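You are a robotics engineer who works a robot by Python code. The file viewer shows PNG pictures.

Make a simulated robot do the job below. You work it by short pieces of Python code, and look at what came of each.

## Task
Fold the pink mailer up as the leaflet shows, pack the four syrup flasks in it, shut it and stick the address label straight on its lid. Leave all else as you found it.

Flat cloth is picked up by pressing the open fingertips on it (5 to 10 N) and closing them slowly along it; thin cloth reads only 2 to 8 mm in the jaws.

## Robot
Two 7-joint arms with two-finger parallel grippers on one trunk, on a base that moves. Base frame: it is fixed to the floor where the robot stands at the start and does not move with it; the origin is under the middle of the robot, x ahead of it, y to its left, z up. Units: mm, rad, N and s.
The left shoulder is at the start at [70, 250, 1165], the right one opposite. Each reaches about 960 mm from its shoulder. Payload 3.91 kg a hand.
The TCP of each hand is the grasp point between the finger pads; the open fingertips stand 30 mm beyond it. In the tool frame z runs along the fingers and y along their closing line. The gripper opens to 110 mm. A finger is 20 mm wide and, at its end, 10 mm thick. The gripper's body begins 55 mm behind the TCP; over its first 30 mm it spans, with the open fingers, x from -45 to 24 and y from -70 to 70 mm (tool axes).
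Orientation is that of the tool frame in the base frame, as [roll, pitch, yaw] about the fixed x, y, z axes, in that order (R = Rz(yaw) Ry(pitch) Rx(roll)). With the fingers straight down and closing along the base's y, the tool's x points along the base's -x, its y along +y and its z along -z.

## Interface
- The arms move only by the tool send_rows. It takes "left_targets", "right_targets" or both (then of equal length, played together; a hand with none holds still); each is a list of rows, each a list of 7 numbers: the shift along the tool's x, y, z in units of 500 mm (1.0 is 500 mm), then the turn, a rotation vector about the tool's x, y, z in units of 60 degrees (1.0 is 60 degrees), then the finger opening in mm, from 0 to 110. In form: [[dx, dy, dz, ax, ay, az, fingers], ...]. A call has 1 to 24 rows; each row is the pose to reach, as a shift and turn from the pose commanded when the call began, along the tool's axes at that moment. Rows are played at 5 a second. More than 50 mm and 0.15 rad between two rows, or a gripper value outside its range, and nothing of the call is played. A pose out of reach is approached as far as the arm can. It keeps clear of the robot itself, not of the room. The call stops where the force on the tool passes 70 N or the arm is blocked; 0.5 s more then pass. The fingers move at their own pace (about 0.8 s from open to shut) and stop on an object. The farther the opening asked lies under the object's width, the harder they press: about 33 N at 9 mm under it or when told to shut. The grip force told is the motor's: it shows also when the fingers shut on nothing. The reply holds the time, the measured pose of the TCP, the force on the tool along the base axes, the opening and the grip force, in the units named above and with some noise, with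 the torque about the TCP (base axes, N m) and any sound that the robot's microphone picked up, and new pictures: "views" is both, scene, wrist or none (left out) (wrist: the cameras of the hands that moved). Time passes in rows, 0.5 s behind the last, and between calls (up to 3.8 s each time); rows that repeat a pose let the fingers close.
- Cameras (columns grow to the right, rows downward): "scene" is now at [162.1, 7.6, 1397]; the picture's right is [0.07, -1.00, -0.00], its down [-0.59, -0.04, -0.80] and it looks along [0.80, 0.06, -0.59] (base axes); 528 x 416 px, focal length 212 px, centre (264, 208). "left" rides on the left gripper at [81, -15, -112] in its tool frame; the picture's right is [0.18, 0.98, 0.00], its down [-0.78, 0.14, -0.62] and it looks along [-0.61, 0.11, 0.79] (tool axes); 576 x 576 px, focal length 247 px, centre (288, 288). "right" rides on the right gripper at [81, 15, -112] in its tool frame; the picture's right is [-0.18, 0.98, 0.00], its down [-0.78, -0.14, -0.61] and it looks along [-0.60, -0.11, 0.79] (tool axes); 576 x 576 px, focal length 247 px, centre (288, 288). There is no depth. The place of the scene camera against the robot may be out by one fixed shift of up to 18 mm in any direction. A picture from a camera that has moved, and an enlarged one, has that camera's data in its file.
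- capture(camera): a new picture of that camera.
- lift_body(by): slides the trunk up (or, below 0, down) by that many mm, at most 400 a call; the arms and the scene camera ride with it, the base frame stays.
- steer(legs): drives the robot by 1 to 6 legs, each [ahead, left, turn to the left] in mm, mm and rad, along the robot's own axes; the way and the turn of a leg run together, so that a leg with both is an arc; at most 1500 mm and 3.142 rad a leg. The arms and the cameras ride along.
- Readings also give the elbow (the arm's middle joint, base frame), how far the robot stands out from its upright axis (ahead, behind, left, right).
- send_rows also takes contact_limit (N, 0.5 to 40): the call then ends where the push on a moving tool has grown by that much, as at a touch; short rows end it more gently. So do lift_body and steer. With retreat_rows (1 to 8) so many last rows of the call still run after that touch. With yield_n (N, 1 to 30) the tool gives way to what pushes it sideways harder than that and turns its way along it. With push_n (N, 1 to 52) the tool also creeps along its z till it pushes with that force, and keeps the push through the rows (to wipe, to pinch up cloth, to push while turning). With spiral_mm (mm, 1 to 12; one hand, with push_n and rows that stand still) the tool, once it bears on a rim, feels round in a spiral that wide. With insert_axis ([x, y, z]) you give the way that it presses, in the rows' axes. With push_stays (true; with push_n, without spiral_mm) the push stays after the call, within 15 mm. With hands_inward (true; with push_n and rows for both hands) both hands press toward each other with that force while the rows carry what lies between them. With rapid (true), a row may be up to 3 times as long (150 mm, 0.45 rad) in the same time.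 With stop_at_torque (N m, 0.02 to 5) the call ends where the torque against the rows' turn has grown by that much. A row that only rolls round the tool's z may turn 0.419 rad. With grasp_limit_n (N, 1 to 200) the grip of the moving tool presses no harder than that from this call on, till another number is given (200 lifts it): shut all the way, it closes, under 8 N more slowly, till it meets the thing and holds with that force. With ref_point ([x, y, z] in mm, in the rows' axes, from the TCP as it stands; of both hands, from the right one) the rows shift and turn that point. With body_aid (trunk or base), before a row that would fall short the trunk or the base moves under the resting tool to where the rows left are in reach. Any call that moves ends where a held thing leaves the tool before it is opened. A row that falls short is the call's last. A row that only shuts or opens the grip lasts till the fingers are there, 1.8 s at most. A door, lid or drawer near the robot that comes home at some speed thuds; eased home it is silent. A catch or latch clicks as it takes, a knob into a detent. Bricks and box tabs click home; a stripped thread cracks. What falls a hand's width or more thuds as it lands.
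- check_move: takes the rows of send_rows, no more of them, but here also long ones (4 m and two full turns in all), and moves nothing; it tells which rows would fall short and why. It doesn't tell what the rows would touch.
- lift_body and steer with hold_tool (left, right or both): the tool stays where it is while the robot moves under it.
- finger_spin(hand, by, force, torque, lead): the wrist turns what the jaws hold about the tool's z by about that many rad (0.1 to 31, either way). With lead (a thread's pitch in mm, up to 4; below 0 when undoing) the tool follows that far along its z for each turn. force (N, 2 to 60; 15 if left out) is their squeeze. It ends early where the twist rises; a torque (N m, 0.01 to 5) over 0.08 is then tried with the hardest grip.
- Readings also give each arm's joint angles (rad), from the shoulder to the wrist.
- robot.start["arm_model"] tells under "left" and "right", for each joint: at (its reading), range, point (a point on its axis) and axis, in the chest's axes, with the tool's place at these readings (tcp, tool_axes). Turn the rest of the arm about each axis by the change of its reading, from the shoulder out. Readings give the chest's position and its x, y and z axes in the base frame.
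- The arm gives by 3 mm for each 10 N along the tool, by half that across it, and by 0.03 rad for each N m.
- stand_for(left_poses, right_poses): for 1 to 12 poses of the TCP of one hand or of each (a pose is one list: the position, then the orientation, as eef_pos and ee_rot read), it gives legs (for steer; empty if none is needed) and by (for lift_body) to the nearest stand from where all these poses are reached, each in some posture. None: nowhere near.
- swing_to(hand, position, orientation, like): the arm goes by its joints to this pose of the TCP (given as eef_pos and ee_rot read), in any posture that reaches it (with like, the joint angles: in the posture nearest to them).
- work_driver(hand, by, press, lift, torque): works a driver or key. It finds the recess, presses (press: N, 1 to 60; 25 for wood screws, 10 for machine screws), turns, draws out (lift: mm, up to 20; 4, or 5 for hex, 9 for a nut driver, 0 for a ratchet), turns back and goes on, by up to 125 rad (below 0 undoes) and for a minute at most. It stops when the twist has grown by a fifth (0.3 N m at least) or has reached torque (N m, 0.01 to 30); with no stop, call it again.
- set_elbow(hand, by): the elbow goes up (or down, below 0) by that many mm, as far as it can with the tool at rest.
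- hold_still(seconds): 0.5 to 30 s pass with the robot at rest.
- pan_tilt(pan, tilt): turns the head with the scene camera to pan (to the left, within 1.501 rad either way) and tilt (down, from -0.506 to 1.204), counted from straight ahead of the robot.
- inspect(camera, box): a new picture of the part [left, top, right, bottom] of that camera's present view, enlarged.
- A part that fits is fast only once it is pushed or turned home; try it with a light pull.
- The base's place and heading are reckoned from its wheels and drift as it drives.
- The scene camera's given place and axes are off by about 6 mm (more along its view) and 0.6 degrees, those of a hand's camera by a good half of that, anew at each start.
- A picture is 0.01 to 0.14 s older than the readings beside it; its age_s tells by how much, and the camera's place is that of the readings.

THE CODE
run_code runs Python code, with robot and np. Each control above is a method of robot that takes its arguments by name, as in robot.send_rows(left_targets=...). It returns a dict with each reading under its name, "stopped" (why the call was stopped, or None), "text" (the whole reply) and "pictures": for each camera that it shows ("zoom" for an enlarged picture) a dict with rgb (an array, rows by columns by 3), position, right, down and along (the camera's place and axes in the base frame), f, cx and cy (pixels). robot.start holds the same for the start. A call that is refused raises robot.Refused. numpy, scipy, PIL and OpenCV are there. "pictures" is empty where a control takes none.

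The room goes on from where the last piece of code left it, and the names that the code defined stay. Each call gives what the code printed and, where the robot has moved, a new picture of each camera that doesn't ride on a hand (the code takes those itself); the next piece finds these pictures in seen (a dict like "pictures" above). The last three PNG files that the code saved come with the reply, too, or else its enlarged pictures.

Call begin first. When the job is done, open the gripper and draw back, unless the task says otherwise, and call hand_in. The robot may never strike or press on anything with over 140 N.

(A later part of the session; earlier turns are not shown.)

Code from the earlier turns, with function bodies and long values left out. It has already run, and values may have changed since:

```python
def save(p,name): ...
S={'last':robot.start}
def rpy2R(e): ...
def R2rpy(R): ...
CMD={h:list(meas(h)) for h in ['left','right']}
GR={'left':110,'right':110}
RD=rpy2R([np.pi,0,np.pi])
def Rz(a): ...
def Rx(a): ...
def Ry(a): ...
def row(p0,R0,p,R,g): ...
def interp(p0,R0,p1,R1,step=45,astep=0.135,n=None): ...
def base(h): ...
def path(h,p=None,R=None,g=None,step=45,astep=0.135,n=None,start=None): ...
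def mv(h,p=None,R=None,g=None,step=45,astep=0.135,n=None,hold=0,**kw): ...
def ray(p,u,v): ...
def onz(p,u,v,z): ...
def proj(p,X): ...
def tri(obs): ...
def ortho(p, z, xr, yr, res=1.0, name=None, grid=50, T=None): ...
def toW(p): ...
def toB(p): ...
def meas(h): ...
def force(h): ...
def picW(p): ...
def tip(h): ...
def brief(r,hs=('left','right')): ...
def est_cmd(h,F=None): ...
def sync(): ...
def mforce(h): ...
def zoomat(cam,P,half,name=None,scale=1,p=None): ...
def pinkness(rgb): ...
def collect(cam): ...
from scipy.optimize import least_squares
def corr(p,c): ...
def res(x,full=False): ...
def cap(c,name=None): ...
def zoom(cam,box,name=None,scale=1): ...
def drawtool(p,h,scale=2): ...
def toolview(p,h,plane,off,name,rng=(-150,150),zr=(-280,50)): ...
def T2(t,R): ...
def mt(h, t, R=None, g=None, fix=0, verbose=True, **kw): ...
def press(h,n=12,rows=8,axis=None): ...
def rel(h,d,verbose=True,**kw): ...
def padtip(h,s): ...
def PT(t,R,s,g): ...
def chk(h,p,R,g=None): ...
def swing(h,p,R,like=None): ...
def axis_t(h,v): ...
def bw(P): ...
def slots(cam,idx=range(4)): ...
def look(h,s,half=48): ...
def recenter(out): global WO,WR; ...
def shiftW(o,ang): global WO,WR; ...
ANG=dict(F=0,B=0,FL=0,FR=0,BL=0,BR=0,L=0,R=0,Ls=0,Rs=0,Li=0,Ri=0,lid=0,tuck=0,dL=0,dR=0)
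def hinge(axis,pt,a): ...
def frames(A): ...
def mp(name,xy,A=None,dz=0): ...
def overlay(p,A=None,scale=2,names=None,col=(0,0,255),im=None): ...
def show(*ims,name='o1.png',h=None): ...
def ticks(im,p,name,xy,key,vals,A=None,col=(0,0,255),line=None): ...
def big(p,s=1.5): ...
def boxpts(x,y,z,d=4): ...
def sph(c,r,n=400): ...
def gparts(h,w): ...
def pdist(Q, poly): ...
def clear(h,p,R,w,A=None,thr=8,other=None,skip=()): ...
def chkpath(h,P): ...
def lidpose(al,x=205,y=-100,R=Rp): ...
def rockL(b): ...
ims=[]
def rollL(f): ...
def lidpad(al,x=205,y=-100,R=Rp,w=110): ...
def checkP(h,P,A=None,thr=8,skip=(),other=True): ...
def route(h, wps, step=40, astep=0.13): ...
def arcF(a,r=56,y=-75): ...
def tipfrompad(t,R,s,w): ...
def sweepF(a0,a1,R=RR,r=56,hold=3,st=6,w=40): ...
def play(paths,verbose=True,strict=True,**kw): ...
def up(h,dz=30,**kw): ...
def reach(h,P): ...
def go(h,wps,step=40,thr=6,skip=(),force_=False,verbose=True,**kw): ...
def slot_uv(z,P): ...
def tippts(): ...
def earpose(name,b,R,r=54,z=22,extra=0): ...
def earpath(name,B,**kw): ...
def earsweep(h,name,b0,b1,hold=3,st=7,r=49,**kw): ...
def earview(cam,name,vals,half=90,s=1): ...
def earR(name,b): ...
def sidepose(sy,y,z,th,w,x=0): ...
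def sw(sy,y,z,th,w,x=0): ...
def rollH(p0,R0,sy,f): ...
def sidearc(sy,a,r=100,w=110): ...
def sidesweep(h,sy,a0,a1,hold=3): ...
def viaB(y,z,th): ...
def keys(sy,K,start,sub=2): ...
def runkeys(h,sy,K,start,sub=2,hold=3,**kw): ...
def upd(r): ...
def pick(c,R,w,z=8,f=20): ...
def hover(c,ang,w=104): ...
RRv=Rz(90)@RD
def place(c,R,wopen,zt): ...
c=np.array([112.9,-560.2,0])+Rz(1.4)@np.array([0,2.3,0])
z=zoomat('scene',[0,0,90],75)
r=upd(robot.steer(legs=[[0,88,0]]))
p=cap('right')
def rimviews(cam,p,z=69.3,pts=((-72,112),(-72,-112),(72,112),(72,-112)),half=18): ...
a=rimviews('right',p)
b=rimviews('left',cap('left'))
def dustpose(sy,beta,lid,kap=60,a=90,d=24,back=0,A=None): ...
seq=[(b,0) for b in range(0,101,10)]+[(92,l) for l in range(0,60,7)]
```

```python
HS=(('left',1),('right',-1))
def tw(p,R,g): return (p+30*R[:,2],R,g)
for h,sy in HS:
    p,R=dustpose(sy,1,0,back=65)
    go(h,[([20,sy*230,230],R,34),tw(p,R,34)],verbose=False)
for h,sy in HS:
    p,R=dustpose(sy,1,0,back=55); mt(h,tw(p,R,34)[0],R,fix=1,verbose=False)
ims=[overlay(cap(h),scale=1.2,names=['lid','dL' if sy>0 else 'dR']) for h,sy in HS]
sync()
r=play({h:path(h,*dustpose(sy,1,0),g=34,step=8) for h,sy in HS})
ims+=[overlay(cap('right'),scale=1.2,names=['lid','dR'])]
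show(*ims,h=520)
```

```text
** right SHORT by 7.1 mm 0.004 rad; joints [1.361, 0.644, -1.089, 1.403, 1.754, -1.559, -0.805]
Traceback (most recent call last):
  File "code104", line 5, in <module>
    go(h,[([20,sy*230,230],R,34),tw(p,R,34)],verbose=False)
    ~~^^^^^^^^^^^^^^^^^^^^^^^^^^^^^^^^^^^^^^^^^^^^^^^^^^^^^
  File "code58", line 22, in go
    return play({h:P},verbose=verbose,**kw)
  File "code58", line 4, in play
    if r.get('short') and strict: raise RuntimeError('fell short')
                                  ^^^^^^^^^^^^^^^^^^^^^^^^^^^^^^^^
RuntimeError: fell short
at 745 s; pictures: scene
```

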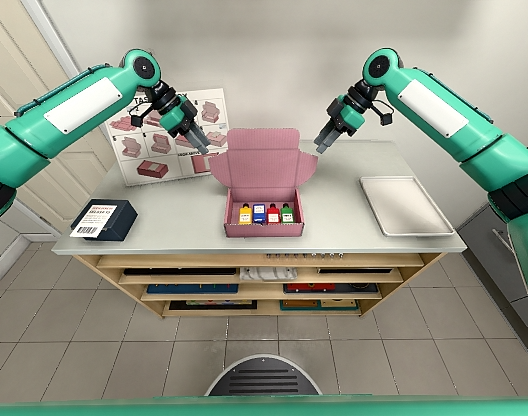

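```python
r=upd(robot.hold_still(seconds=0.6)); brief(r); sync()
for h,sy in HS:
    p,R=dustpose(sy,1,0,back=55); print(np.round(tw(p,R,34)[0],1)); mt(h,tw(p,R,34)[0],R,fix=1)
ims=[overlay(cap(h),scale=1.2,names=['lid','dL' if sy>0 else 'dR']) for h,sy in HS]
show(*ims)
```

```text
t=745.8 stop=None
  l tcp=[84.6, 174.7, 241.7] tip=[83.7, 159.7, 215.7] z=[-0.03, -0.5, -0.87] y=[1.0, 0.02, -0.04] F=[-0.1, 0.2, 0.2] w=34.1 gf=0.0
  r tcp=[85.6, -170.3, 244.0] tip=[84.8, -155.3, 218.0] z=[-0.03, 0.5, -0.87] y=[-1.0, 0.02, 0.04] F=[0.6, -0.1, -0.1] w=33.2 gf=0.2
[ 82.4 156.5 206.9]
t=746.9 stop=None
  l tcp=[84.5, 172.4, 233.4] tip=[83.7, 157.5, 207.4] z=[-0.03, -0.5, -0.87] y=[1.0, 0.01, -0.04] F=[-0.6, -0.1, 0.4] w=34.1 gf=0.1
[  82.4 -156.5  206.9]
t=747.5 stop=None
  r tcp=[83.3, -171.5, 233.2] tip=[82.4, -156.5, 207.2] z=[-0.03, 0.5, -0.87] y=[-1.0, 0.02, 0.04] F=[-0.0, 0.1, 0.5] w=33.2 gf=0.2
at 747 s; pictures: scene, o1.png
```

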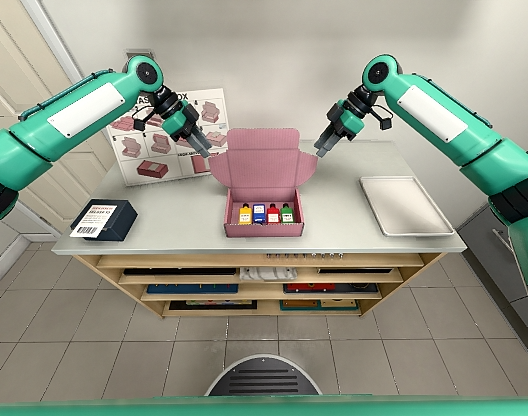

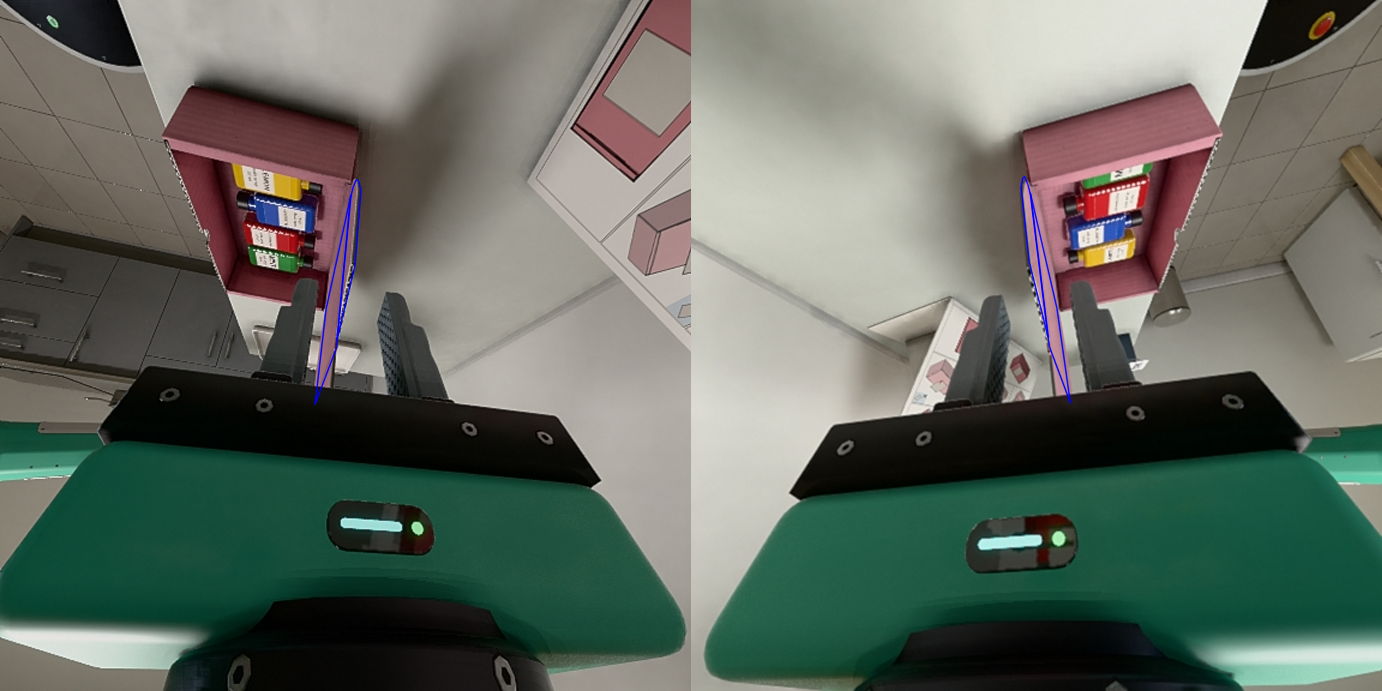

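```python
sync()
r=play({h:path(h,*dustpose(sy,1,0),g=GR[h],step=8) for h,sy in HS},verbose=False)
sync()
r=play({h:[(*dustpose(sy,1,0),0)]*5 for h,sy in HS},grasp_limit_n=14)
def both(seq,hold=3):
    P={h:[(*dustpose(sy,b,l),0) for b,l in list(seq)+[seq[-1]]*hold] for h,sy in HS}
    r=play(P,verbose=False)
    for h,sy in HS: print(h,seq[-1],np.round(meas(h)[0]-P[h][-1][0],1),np.round(mforce(h),1),r[h+'_moment'],r[h+'_grip_width'])
    return r
both([(b,0) for b in np.linspace(1,46,9)[1:]])
both([(b,0) for b in np.linspace(46,92,9)[1:]])
ANG.update(dL=92,dR=92)
z=zoomat('scene',[30,0,110],70)
show(overlay(z,scale=1.8,names=['F','B','lid','dL','dR']))
```

```text
t=751.9 stop=None
  l tcp=[82.0, 143.9, 186.4] tip=[81.0, 128.9, 160.5] z=[-0.03, -0.5, -0.86] y=[1.0, 0.02, -0.05] F=[0.0, 2.5, 0.1] w=2.6 gf=13.9
  r tcp=[80.7, -144.5, 184.2] tip=[79.7, -129.6, 158.2] z=[-0.04, 0.5, -0.87] y=[-1.0, 0.02, 0.05] F=[0.8, -1.5, 0.2] w=2.6 gf=14.7
left (np.float64(46.0), 0) [-0.3 -1.4 -0.8] [1.2 3.9 1.9] [0.05, -0.04, 0.04] 2.6
right (np.float64(46.0), 0) [ 0.1 -1.4 -0.7] [-1.1 -3.  -0.3] [0.02, -0.03, 0.07] 2.6
left (np.float64(92.0), 0) [ 0.7 -0.8  2.1] [-0.8  1.   0.3] [-0.02, 0.01, -0.05] 2.6
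right (np.float64(92.0), 0) [ 0.3  0.8 -0.7] [ 0.6 -2.   0.4] [0.01, -0.05, 0.03] 2.6
at 757 s; pictures: scene, o1.png
```

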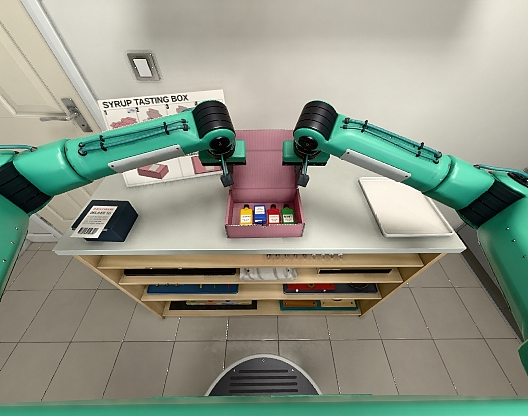

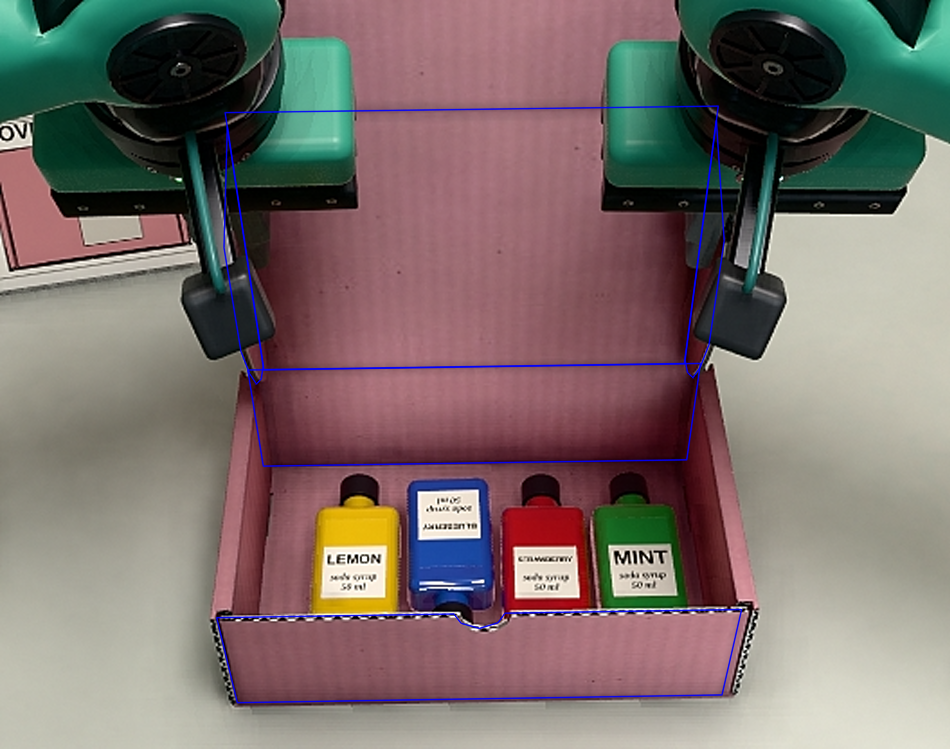

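```python
both([(92,l) for l in np.linspace(0,16,6)[1:]])
both([(92,l) for l in np.linspace(16,32,6)[1:]])
ims=[]
for h,sy in HS:
    z=zoomat(h,[40,sy*107,72],130)
    ims.append(overlay(z,dict(ANG,lid=32),scale=1.2,names=['dL' if sy>0 else 'dR','Ls' if sy>0 else 'Rs']))
show(*ims)
```

```text
left (92, np.float64(16.0)) [-0.5 -2.4  1.8] [-0.5  1.1  2.2] [0.04, 0.01, -0.05] 2.6
right (92, np.float64(16.0)) [ 1.4  0.1 -1.9] [-0.5 -1.   1.1] [0.09, -0.02, 0.04] 2.6
left (92, np.float64(32.0)) [ 0.  -1.2  1. ] [1.4 0.6 2.3] [0.06, -0.28, -0.06] 2.6
right (92, np.float64(32.0)) [-0.8  0.2 -1.7] [ 0.5 -0.7  1.2] [0.05, -0.02, 0.06] 2.6
at 760 s; pictures: scene, o1.png
```

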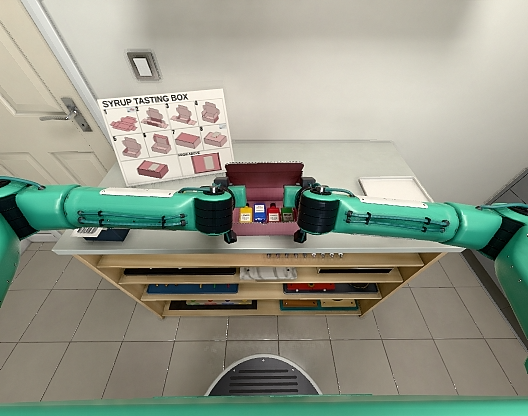

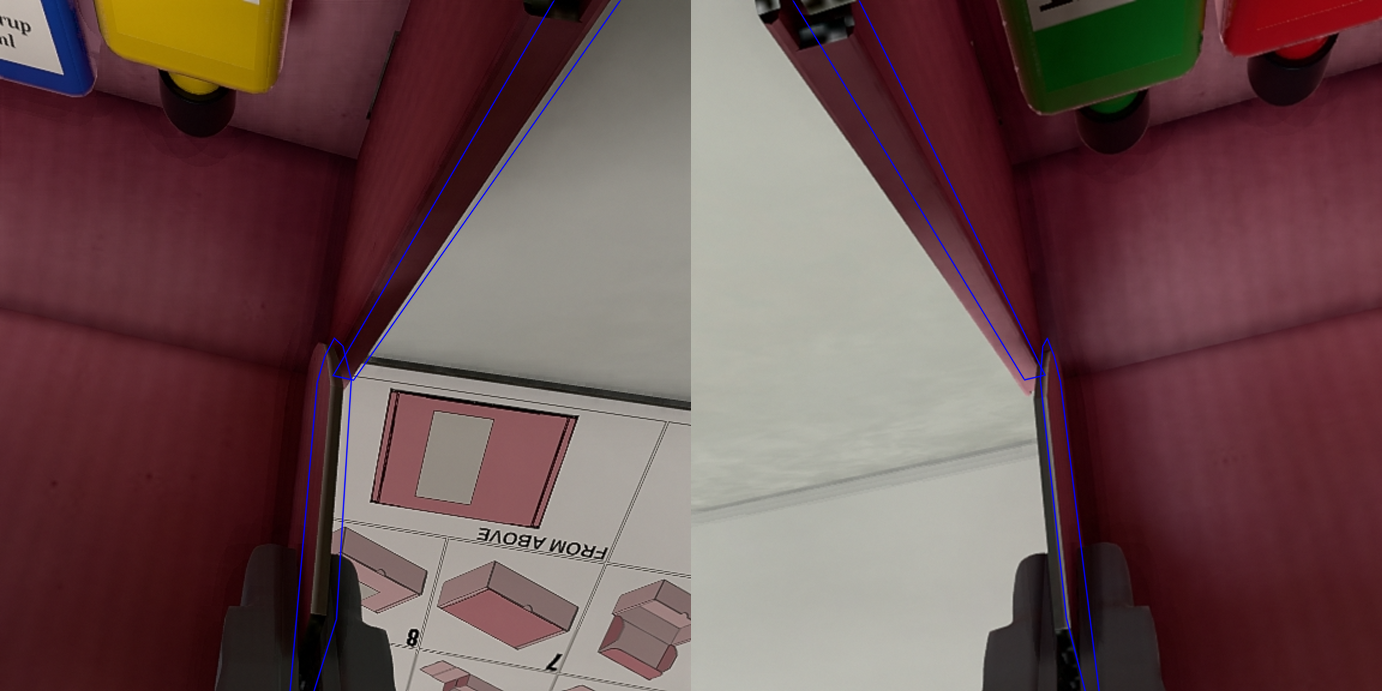

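```python
both([(92,l) for l in np.linspace(32,56,8)[1:]])
im0=[cap(h)['rgb'] for h,sy in HS]
both([(91,l) for l in np.linspace(56,50,3)[1:]],hold=2)
r=play({h:[(*CMD[h],18)]*5 for h,sy in HS})
ims=[overlay(cap(h),dict(ANG,lid=50,dL=86,dR=86),scale=1,names=['lid','dL' if sy>0 else 'dR']) for h,sy in HS]
show(np.vstack([np.hstack(im0),np.hstack(ims)]),h=1000)
```

```text
left (92, np.float64(56.0)) [ 0.1 -1.8  1.2] [0.1 0.  4.7] [0.02, -0.07, -0.12] 2.6
right (92, np.float64(56.0)) [ 0.1 -0.6 -0.8] [ 0.3 -1.3  0.1] [-0.06, -0.18, -0.03] 2.6
left (91, np.float64(50.0)) [-0.5 -2.1 -0.2] [0.5 1.9 3.3] [-0.05, -0.02, 0.02] 2.6
right (91, np.float64(50.0)) [ 0.8 -0.3 -2.2] [-0.3 -1.3 -0.3] [0.01, 0.19, -0.01] 2.6
t=764.4 stop=None
  l tcp=[-36.0, 102.4, 118.7] tip=[-6.7, 102.7, 112.2] z=[0.98, 0.01, -0.22] y=[-0.02, 1.0, -0.01] F=[0.8, 0.4, -0.3] w=18.5 gf=0.1
  r tcp=[-34.6, -103.8, 118.3] tip=[-5.3, -104.0, 111.6] z=[0.97, -0.01, -0.22] y=[0.01, 1.0, 0.01] F=[-0.0, -1.1, -0.3] w=18.4 gf=0.1
at 764 s; pictures: scene, o1.png
```

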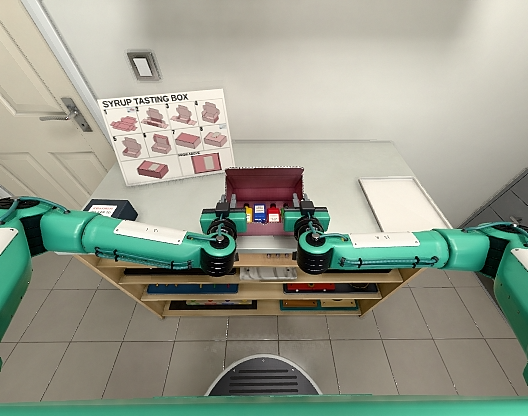

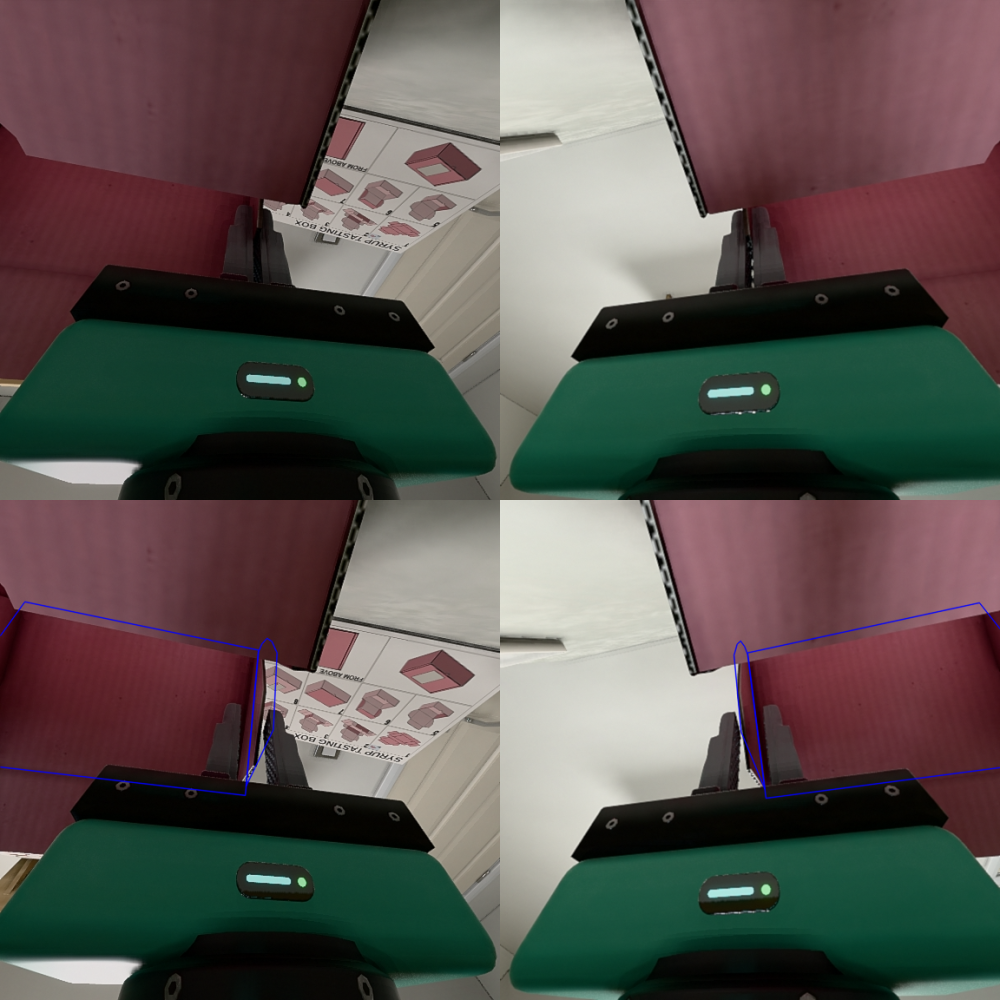

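```python
def lidview(vals=range(25,65,5),half=60):
    z=zoomat('scene',[0,0,140],half)
    im=big(z,1.5)
    for y in (-84,84): ticks(im,z,'tuck',(351,y),'lid',vals)
    return overlay(z,scale=1.5,names=['F'],im=im,col=(0,150,0))
im1=lidview()
sync()
r=play({h:path(h,CMD[h][0]-CMD[h][1][:,2]*45+[0,sy*1,0],step=8) for h,sy in HS})
im2=lidview()
show(im1,im2)
```

```text
t=766.1 stop=None
  l tcp=[-80.4, 103.1, 128.1] tip=[-51.1, 103.5, 121.6] z=[0.98, 0.01, -0.22] y=[-0.02, 1.0, -0.01] F=[-0.5, 0.2, 0.5] w=18.5 gf=0.1
  r tcp=[-80.0, -105.4, 128.5] tip=[-50.8, -105.6, 121.8] z=[0.97, -0.01, -0.22] y=[0.01, 1.0, 0.01] F=[0.1, -0.3, 0.0] w=18.4 gf=0.1
at 766 s; pictures: scene, o1.png
```

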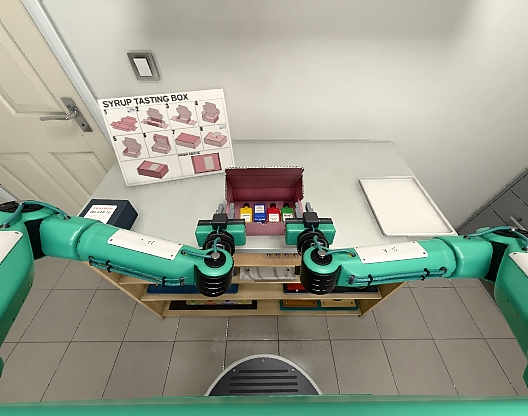

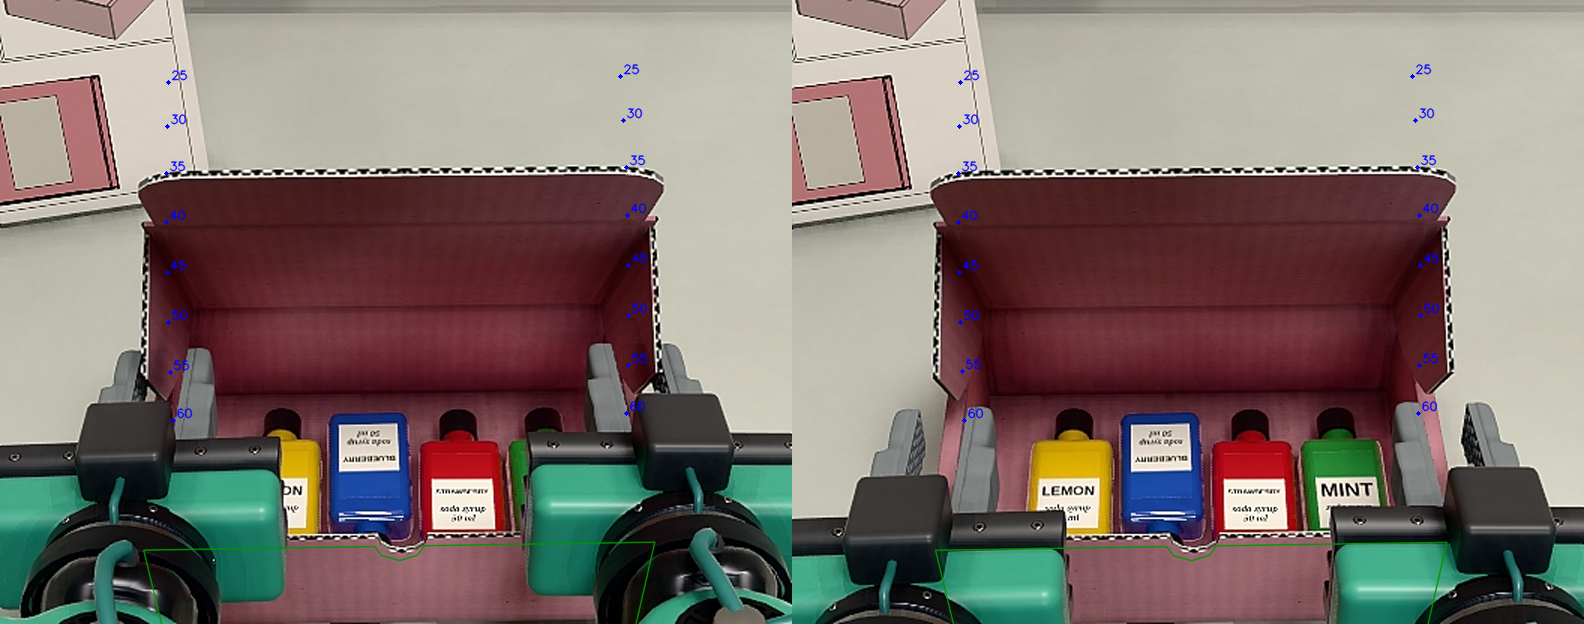

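```python
ANG.update(lid=35,dL=84,dR=84)
for h,sy in HS:
    R=CMD[h][1]
    go(h,[([-55,sy*200,135],R,18),([-40,sy*250,170],Ry(-25)@RD,18)],verbose=False,thr=3)
upd(robot.hold_still(seconds=0.6))
p=cap('scene')
a=rimviews('scene',p,pts=((-72,112),(-72,-112)))
b=rimviews('scene',p,z=0,pts=((-72,112),(-72,-112)))
z=zoomat('scene',[0,0,100],62)
show(np.vstack([a,b]),overlay(z,scale=1.6,names=['F','Ls','Rs','lid','dL','dR','tuck']))
```

```text
at 772 s; pictures: scene, o1.png
```

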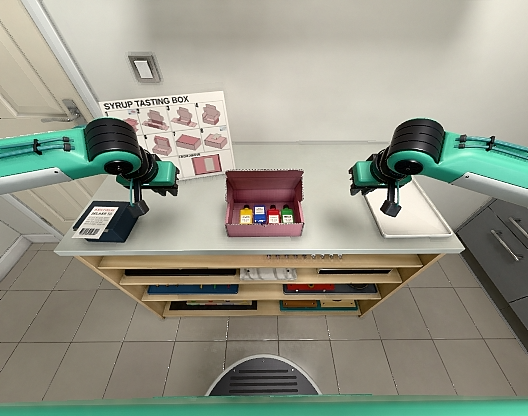

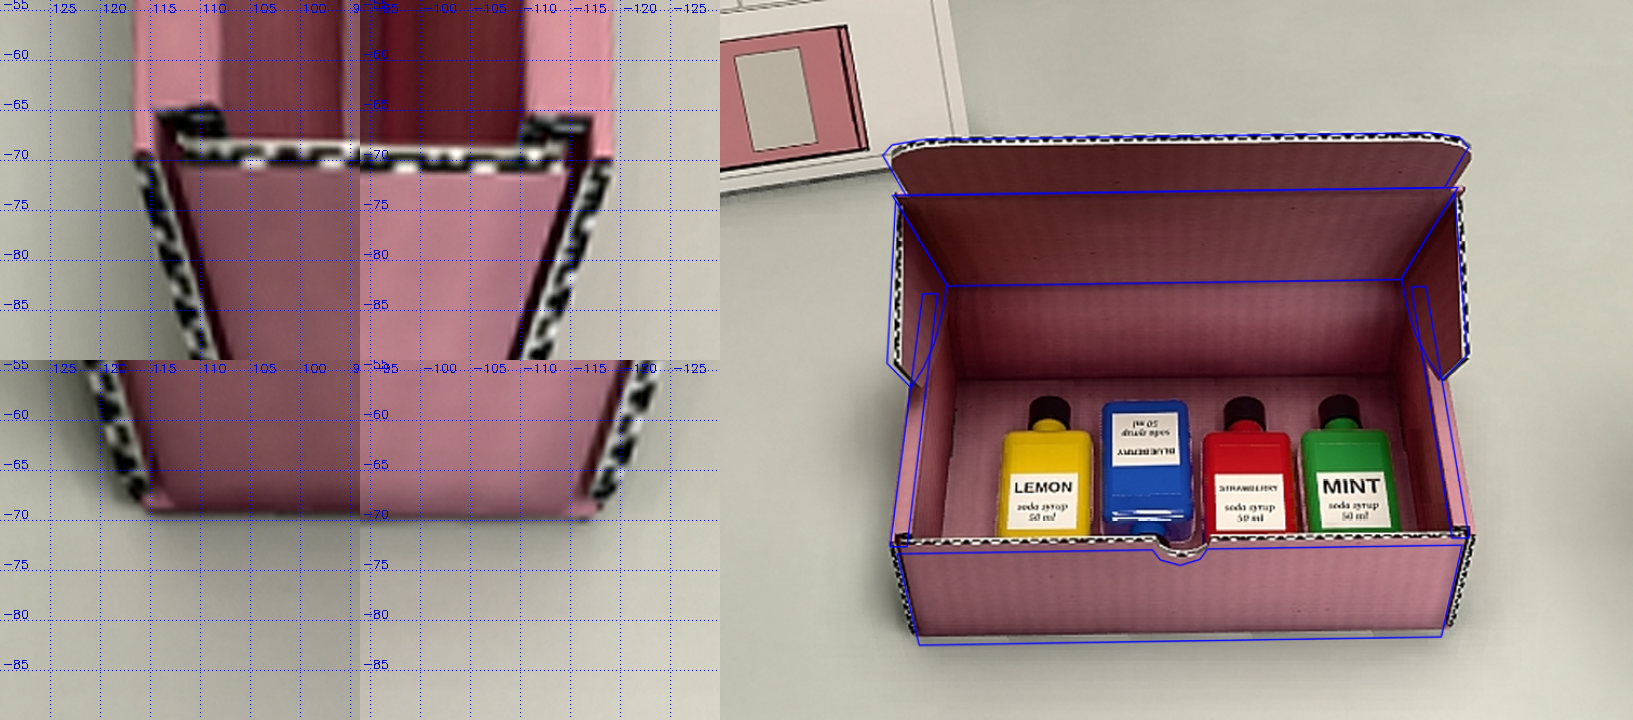

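```python
shiftW([5.2,-1.2,0],-0.1)
ANG.update(B=90,lid=33)
def tuckpose(tau,lid,s=36,y=-83,A=None):
    B=dict(A or ANG);B['tuck']=tau;B['lid']=lid
    T=frames(B)['tuck']; z=np.array([0,1.,0]);x=np.array([1.,0,0]);R=np.stack([x,np.cross(z,x),z],1)
    Rw=T[:3,:3]@R
    return T2(T[:3,:3]@np.array([288+s,y,1.2])+T[:3,3],Rw),Rw
seq=[(t,l) for t,l in zip(np.linspace(0,82,8),np.linspace(33,46,8))]
P=[(*tuckpose(t,l),3) for t,l in seq]
print(checkP('right',P,[dict(ANG,tuck=t,lid=l) for t,l in seq],thr=10,skip=('tuck',)))
chkpath('right',[(*tuckpose(0,33,y=-140),30)]+P)
p,R=tuckpose(0,33,y=-150)
go('right',[tw(p+[0,-40,0],R,34),tw(p,R,34)],verbose=False)
mt('right',tw(p,R,34)[0],R,fix=1,hold=2)
pr=cap('right')
show(overlay(pr,scale=1.7,names=['B','lid','tuck','dR','R']))
```

```text
W origin [ 654.4 -216.6  880.5] heading -4.35
{('fing-', 'dR'): (3.7, 7), ('tip-', 'dR'): (8.2, 7)}
every row is in reach
t=777.4 stop=None
  r tcp=[-24.7, -179.1, 222.6] tip=[-24.7, -149.1, 222.6] z=[-0.0, 1.0, -0.0] y=[0.84, 0.0, 0.55] F=[1.1, 0.4, 0.9] w=33.2 gf=0.0
at 777 s; pictures: scene, o1.png
```

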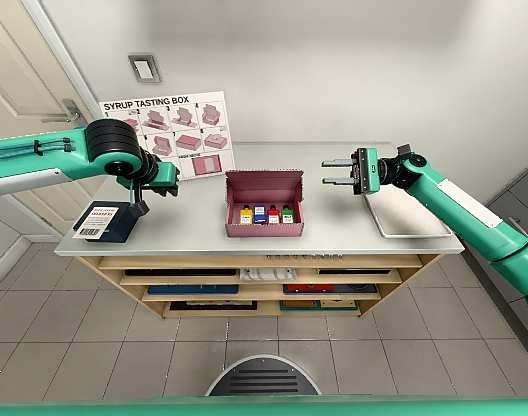

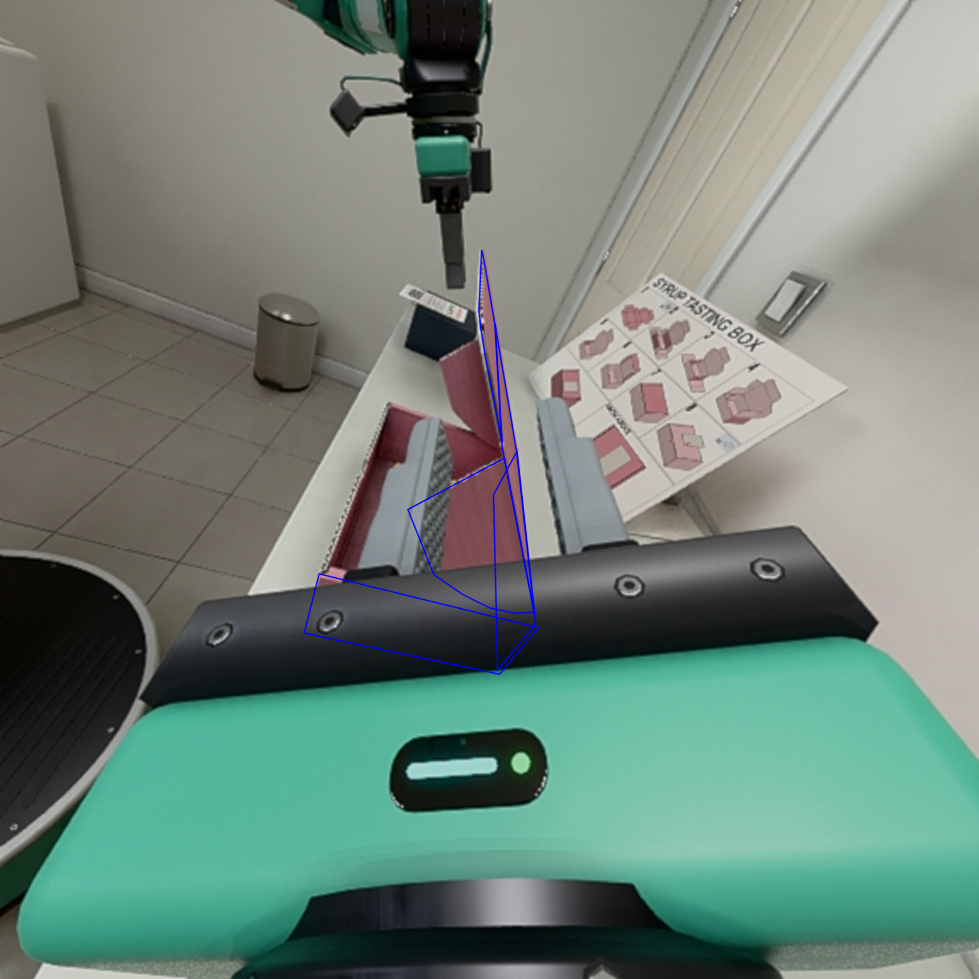

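```python
CMD['right']=est_cmd('right')
mv('right',*tuckpose(0,33),step=8,verbose=False)
CMD['right']=est_cmd('right')
r=play({'right':[(*tuckpose(0,33),0)]*5},grasp_limit_n=21)
def tucksweep(a,b,n=8,hold=3):
    seq=[tuple(np.array(a)+(np.array(b)-np.array(a))*k/n) for k in range(1,n+1)]+[b]*hold
    P=[(*tuckpose(*s),0) for s in seq]
    r=play({'right':P},verbose=False)
    print(b,np.round(meas('right')[0]-P[-1][0],1),np.round(mforce('right'),1),r['right_moment'],r['right_grip_width'],r['stopped'])
tucksweep((0,33),(40,43))
tucksweep((40,43),(80,48))
pr=cap('right')
z=zoomat('scene',[0,0,100],62)
A=dict(ANG,tuck=80,lid=48,dL=86,dR=86)
show(overlay(pr,A,scale=1.3,names=['lid','tuck','dR','R']),overlay(z,A,scale=1.6,names=['F','lid','tuck']))
```

```text
t=781.3 stop=None
  r tcp=[-22.6, -114.1, 221.4] tip=[-22.7, -84.1, 221.4] z=[-0.0, 1.0, 0.0] y=[0.84, 0.0, 0.55] F=[-0.1, 0.2, 0.4] w=1.7 gf=20.2
(40, 43) [ 1.9  0.2 -2.3] [-0.7 -0.2 -0. ] [0.02, 0.22, -0.01] 2.1 None
(80, 48) [ 2.6 -0.9 -2.4] [-0.7 -0.3  0.5] [0.04, 0.15, 0.02] 2.2 None
at 786 s; pictures: scene, o1.png
```

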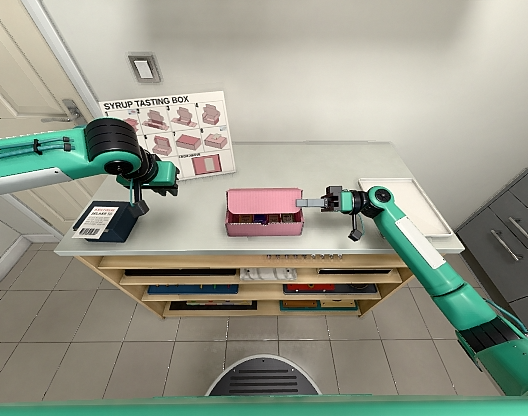

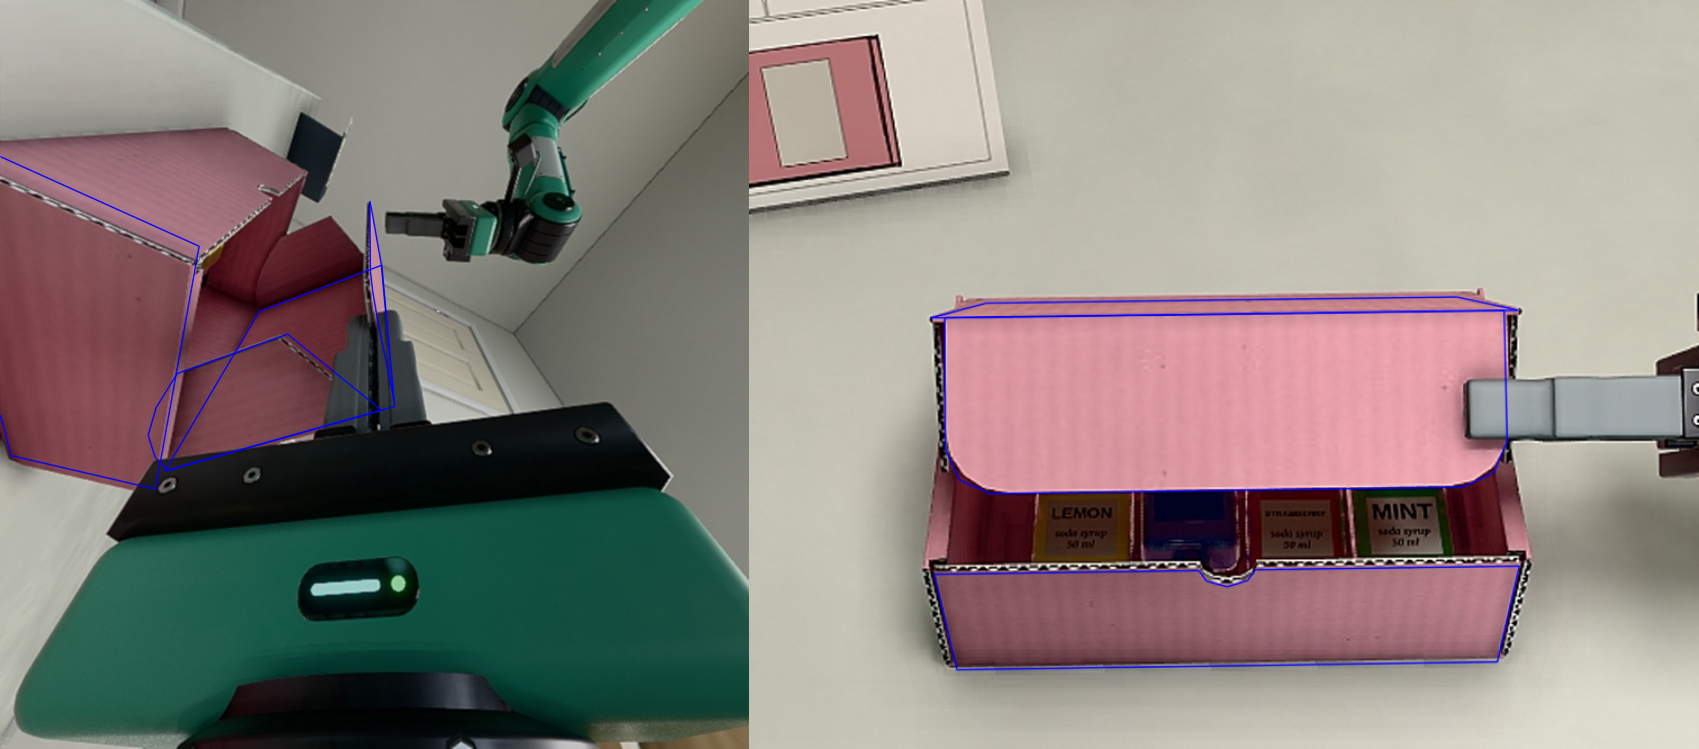

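```python
tucksweep((80,48),(54,46),n=5,hold=1)
r=play({'right':[(*CMD['right'],26)]*4},verbose=False)
CMD['right']=est_cmd('right')
mv('right',CMD['right'][0]+[0,-75,0],step=12,verbose=False,grasp_limit_n=200)
ANG.update(tuck=49,lid=38,dL=85,dR=85)
pr=cap('right')
p=cap('scene')
a=rimviews('scene',p,pts=((-72,112),(-72,-112)))
Rb=Ry(15)@Rz(180)@RD
print(np.round(Rb,2))
chkpath('right',[(T2([60,-250,230],Rz(90)@RD),Rz(90)@RD,110),(T2([130,-150,230],Rb),Rb,110),(T2([110,0,130],Rb),Rb,110),(T2([88,0,20],Rb),Rb,110)])
print(clear('right',T2([88,0,20],Rb),Rb,110,thr=25))
show(overlay(pr,scale=1.3,names=['lid','tuck','dR','R']),a,h=600)
```

```text
(54, 46) [1.6 0.7 0.8] [ 0.6 -0.6 -0.3] [0.08, 0.06, -0.14] 1.9 None
[[ 0.97 -0.   -0.26]
 [-0.   -1.   -0.  ]
 [-0.26  0.   -0.97]]
every row is in reach
[('tip+', 'table', 17.4), ('tip+', 'floor', 20.6), ('tip+', 'B', 2.8), ('tip+', 'lid', 24.7), ('fing+', 'B', 7.4), ('fing+', 'lid', 13.3), ('tip-', 'table', 17.4), ('tip-', 'floor', 20.6), ('tip-', 'B', 2.8), ('tip-', 'lid', 24.7), ('fing-', 'B', 7.4), ('fing-', 'lid', 13.3), ('body', 'lid', 25.0)]
at 791 s; pictures: scene, o1.png
```

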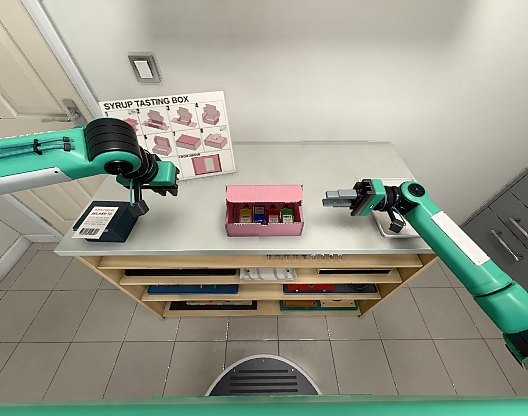

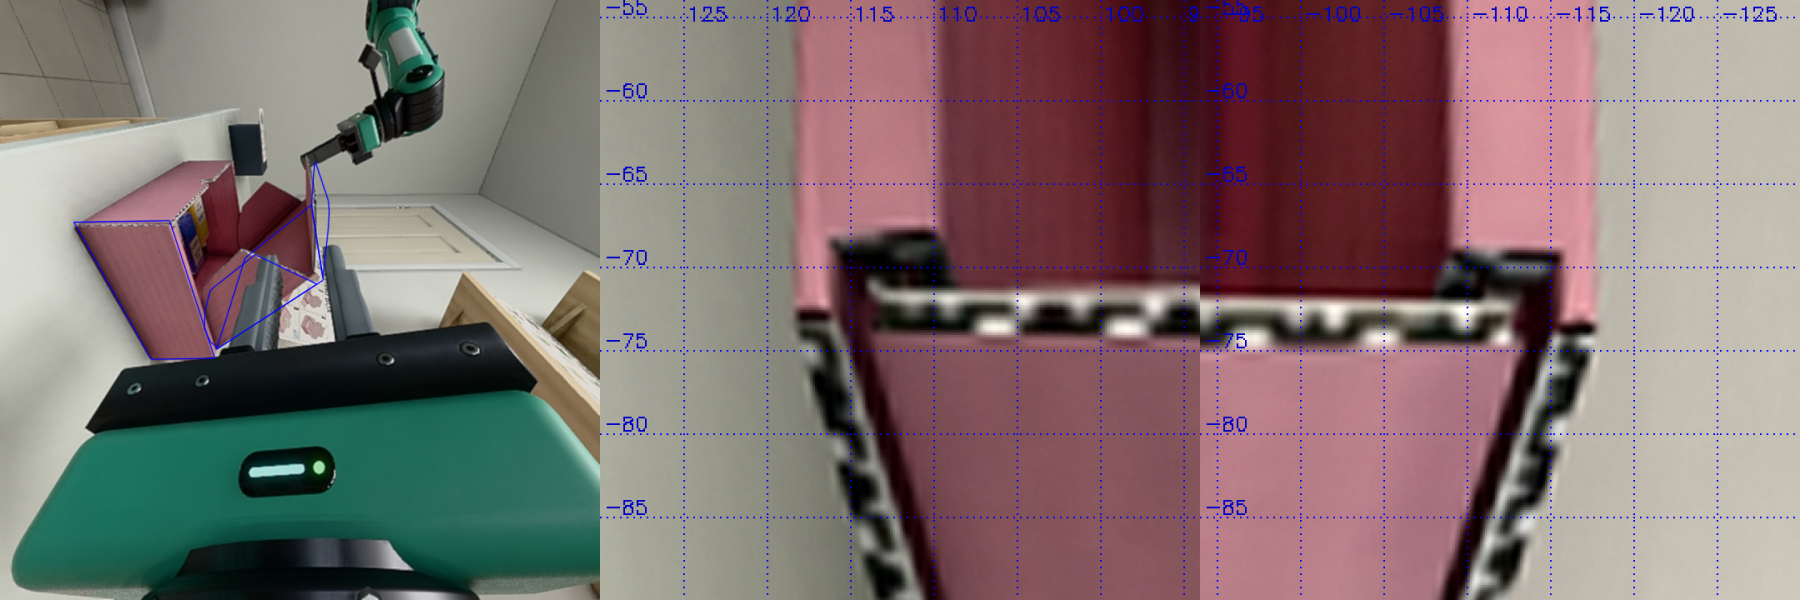

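```python
shiftW([1.8,0.2,0],-0.1)
ANG.update(lid=39.5)
go('right',[([20,-240,220],Rx(30)@Rz(60)@RD,110),([70,-230,230],Rz(110)@RD,110),([140,-160,200],Rb,110),([125,0,140],Rb,110),([96,0,22],Rb,110)],verbose=False)
mt('right',[86.5,0,20],Rb,step=3,fix=1)
def fork(tau,eps,w=60,s=42,gap=1.0,y=0,rot=0):
    e=np.radians(eps);t=np.radians(tau)
    H=np.array([74.3,69.4]);av=np.array([-np.sin(e),np.cos(e)]);dv=np.array([-np.cos(e),-np.sin(e)])
    Pf=np.array([145.5+s*np.cos(t)+1.2*np.sin(t),s*np.sin(t)-1.2*np.cos(t)])
    dr=-1.2-gap; Pr=np.array([Pf[0]-np.sqrt(w*w-(Pf[1]-dr)**2),dr])
    F=H+Pf[0]*av+Pf[1]*dv;Rr=H+Pr[0]*av+Pr[1]*dv
    v=Rr-F; th=np.degrees(np.arctan2(v[1],v[0]))-rot
    R=Ry(-th)@Rz(-90)@RD
    return (PT([Rr[0],y,Rr[1]],R,1,w),R,w),th,F,Rr,Pr[0]
SEQ=[(45,39),(55,40),(65,42),(75,44),(85,47),(95,50),(102,53),(107,57),(107,61),(107,65),(106,70)]
for s_ in SEQ:
    P,th,F,Rr,ar=fork(*s_); print(s_,round(th,1),F.round(1),Rr.round(1),round(ar,1),[c for c in clear('left',*P,dict(ANG,tuck=s_[0],lid=s_[1]),thr=6,other=('right',*meas('right'),110)) if c[1] not in ('tuck','lid')])
P0=fork(*SEQ[0])[0]
chkpath('left',[(P0[0]-P0[1][:,2]*40,P0[1],60)]+[fork(*s_)[0] for s_ in SEQ])
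show(cap('right')['rgb'])
```

```text
W origin [ 656.2 -216.6  880.5] heading -4.45
t=802.2 stop=None
  r tcp=[94.3, 1.0, 48.5] tip=[86.5, 1.0, 19.5] z=[-0.26, -0.0, -0.97] y=[0.0, -1.0, 0.0] F=[0.7, 0.1, -0.5] w=110.0 gf=0.0
(45, 39) -19.8 [-58.9 188.1] [ -2.5 167.7] 124.7 []
(55, 40) -13.2 [-61.2 178.4] [ -2.8 164.7] 122.5 []
(65, 42) -6.5 [-63.6 166.4] [ -4.  159.6] 119.4 []
(75, 44) -1.0 [-64.1 154.8] [ -4.1 153.7] 115.1 []
(85, 47) 4.1 [-64.1 141.4] [ -4.3 145.7] 109.5 []
(95, 50) 7.4 [-62.2 129.2] [ -2.7 136.9] 102.4 []
(102, 53) 9.5 [-60.7 119.4] [ -1.6 129.3] 96.6 []
(107, 57) 12.4 [-60.5 108.6] [ -1.9 121.5] 92.2 []
(107, 61) 16.4 [-62.9  99.1] [ -5.3 116. ] 92.2 []
(107, 65) 20.4 [-64.6  89.5] [ -8.4 110.4] 92.2 []
(106, 70) 25.6 [-66.6  77.3] [-12.5 103.3] 93.1 [('tip-', 'F', 4.2)]
left hand would fall short: row 2 (row 2: the arm would meet the other arm; short by 15.0 mm and 0.0 rad; another posture of the arm reaches the last pose; with body_aid the robot looks for a place from which the rows are in reach)
at 802 s; pictures: scene, o1.png
```

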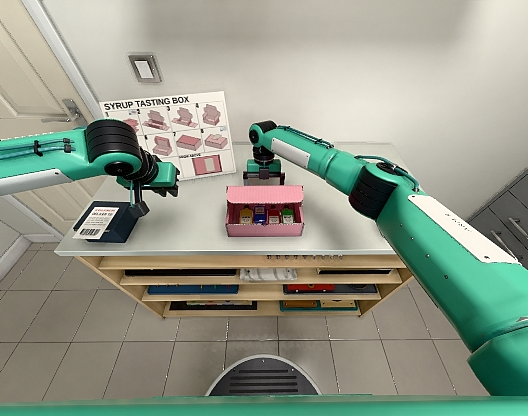

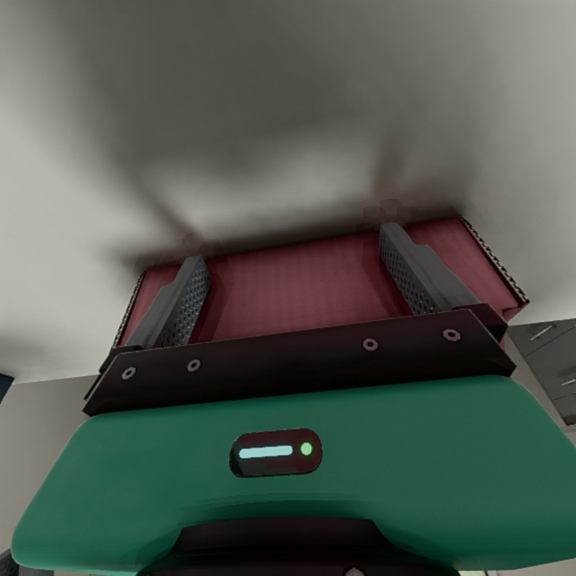

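```python
def fork2(tau,eps,thmin=12,y=22,rot=0,s=42):
    P,th,F,Rr,ar=fork(tau,eps,y=y,rot=rot,s=s)
    if th>=thmin or rot: return P
    R=Ry(-thmin)@Rz(-90)@RD
    return (PT([F[0],y,F[1]],R,-1,60),R,60)
SEQ=[(42,39),(55,42),(65,47),(75,52),(85,54),(95,56),(102,58),(107,61),(107,65),(106,70)]
P0=fork2(*SEQ[0])
chkpath('left',[(P0[0]+[0,0,40],P0[1],60)]+[fork2(*s_) for s_ in SEQ])
go('left',[([-70,200,250],P0[1],60),tw(P0[0]+[0,0,35],P0[1],60)],verbose=False)
mt('left',tw(P0[0]+[0,0,10],P0[1],60)[0],P0[1],fix=1,hold=1)
show(overlay(cap('left'),scale=1.6,names=['lid','tuck','F']))
```

```text
every row is in reach
t=807.8 stop=None
  l tcp=[-34.8, 21.9, 237.2] tip=[-28.6, 21.8, 207.8] z=[0.21, -0.0, -0.98] y=[0.98, 0.0, 0.21] F=[-0.4, -0.0, 1.0] w=59.6 gf=0.2
at 808 s; pictures: scene, o1.png
```

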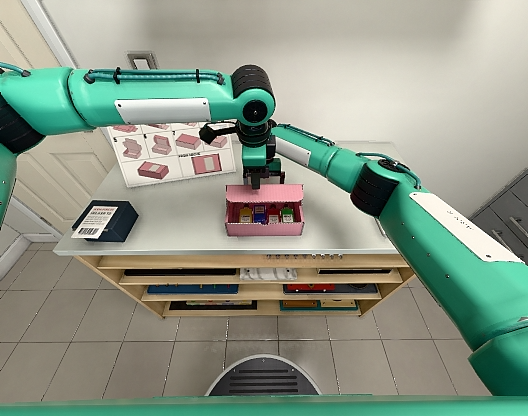

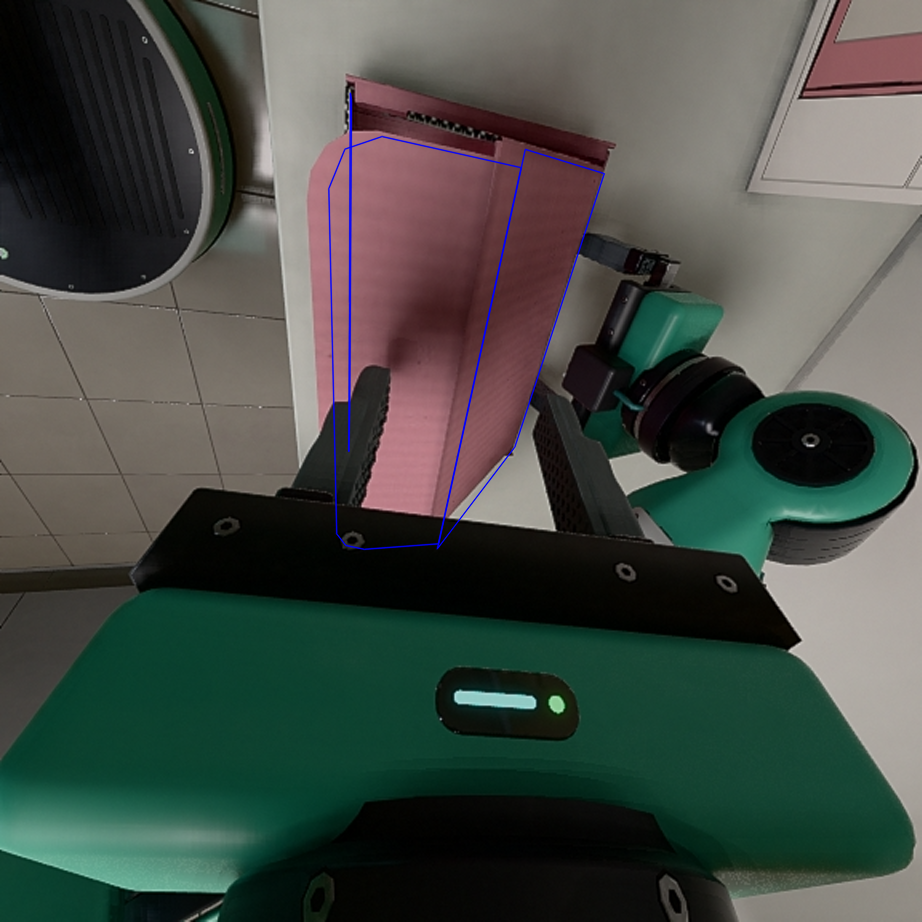

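```python
pl=cap('left')
def fitang(obs,keys,A=None):
    A=dict(A or ANG)
    def f(x):
        B=dict(A);B.update(zip(keys,x))
        return np.concatenate([(proj(p,mp(n,xy,B))-np.array(uv))*np.linalg.norm(mp(n,xy,B)-p['position'])/p['f'] for p,n,xy,uv in obs])
    s=least_squares(f,[A[k] for k in keys]); print(dict(zip(keys,s.x.round(1))),f(s.x).round(1)); A.update(zip(keys,s.x)); return A
A=fitang([(pl,'lid',(288,105),(497/1.6,140/1.6)),(pl,'tuck',(335,100),(355/1.6,130/1.6)),(pl,'tuck',(351,84),(308/1.6,180/1.6))],['lid','tuck'])
z=zoomat('scene',[0,0,130],55)
show(overlay(pl,A,scale=1.2,names=['lid','tuck','F']),overlay(z,A,scale=1.6,names=['F','lid','tuck']))
```

```text
{'lid': np.float64(43.8), 'tuck': np.float64(52.7)} [-0.1  1.4  0.2  0.1 -0.3 -0.6]
at 808 s; pictures: o1.png
```

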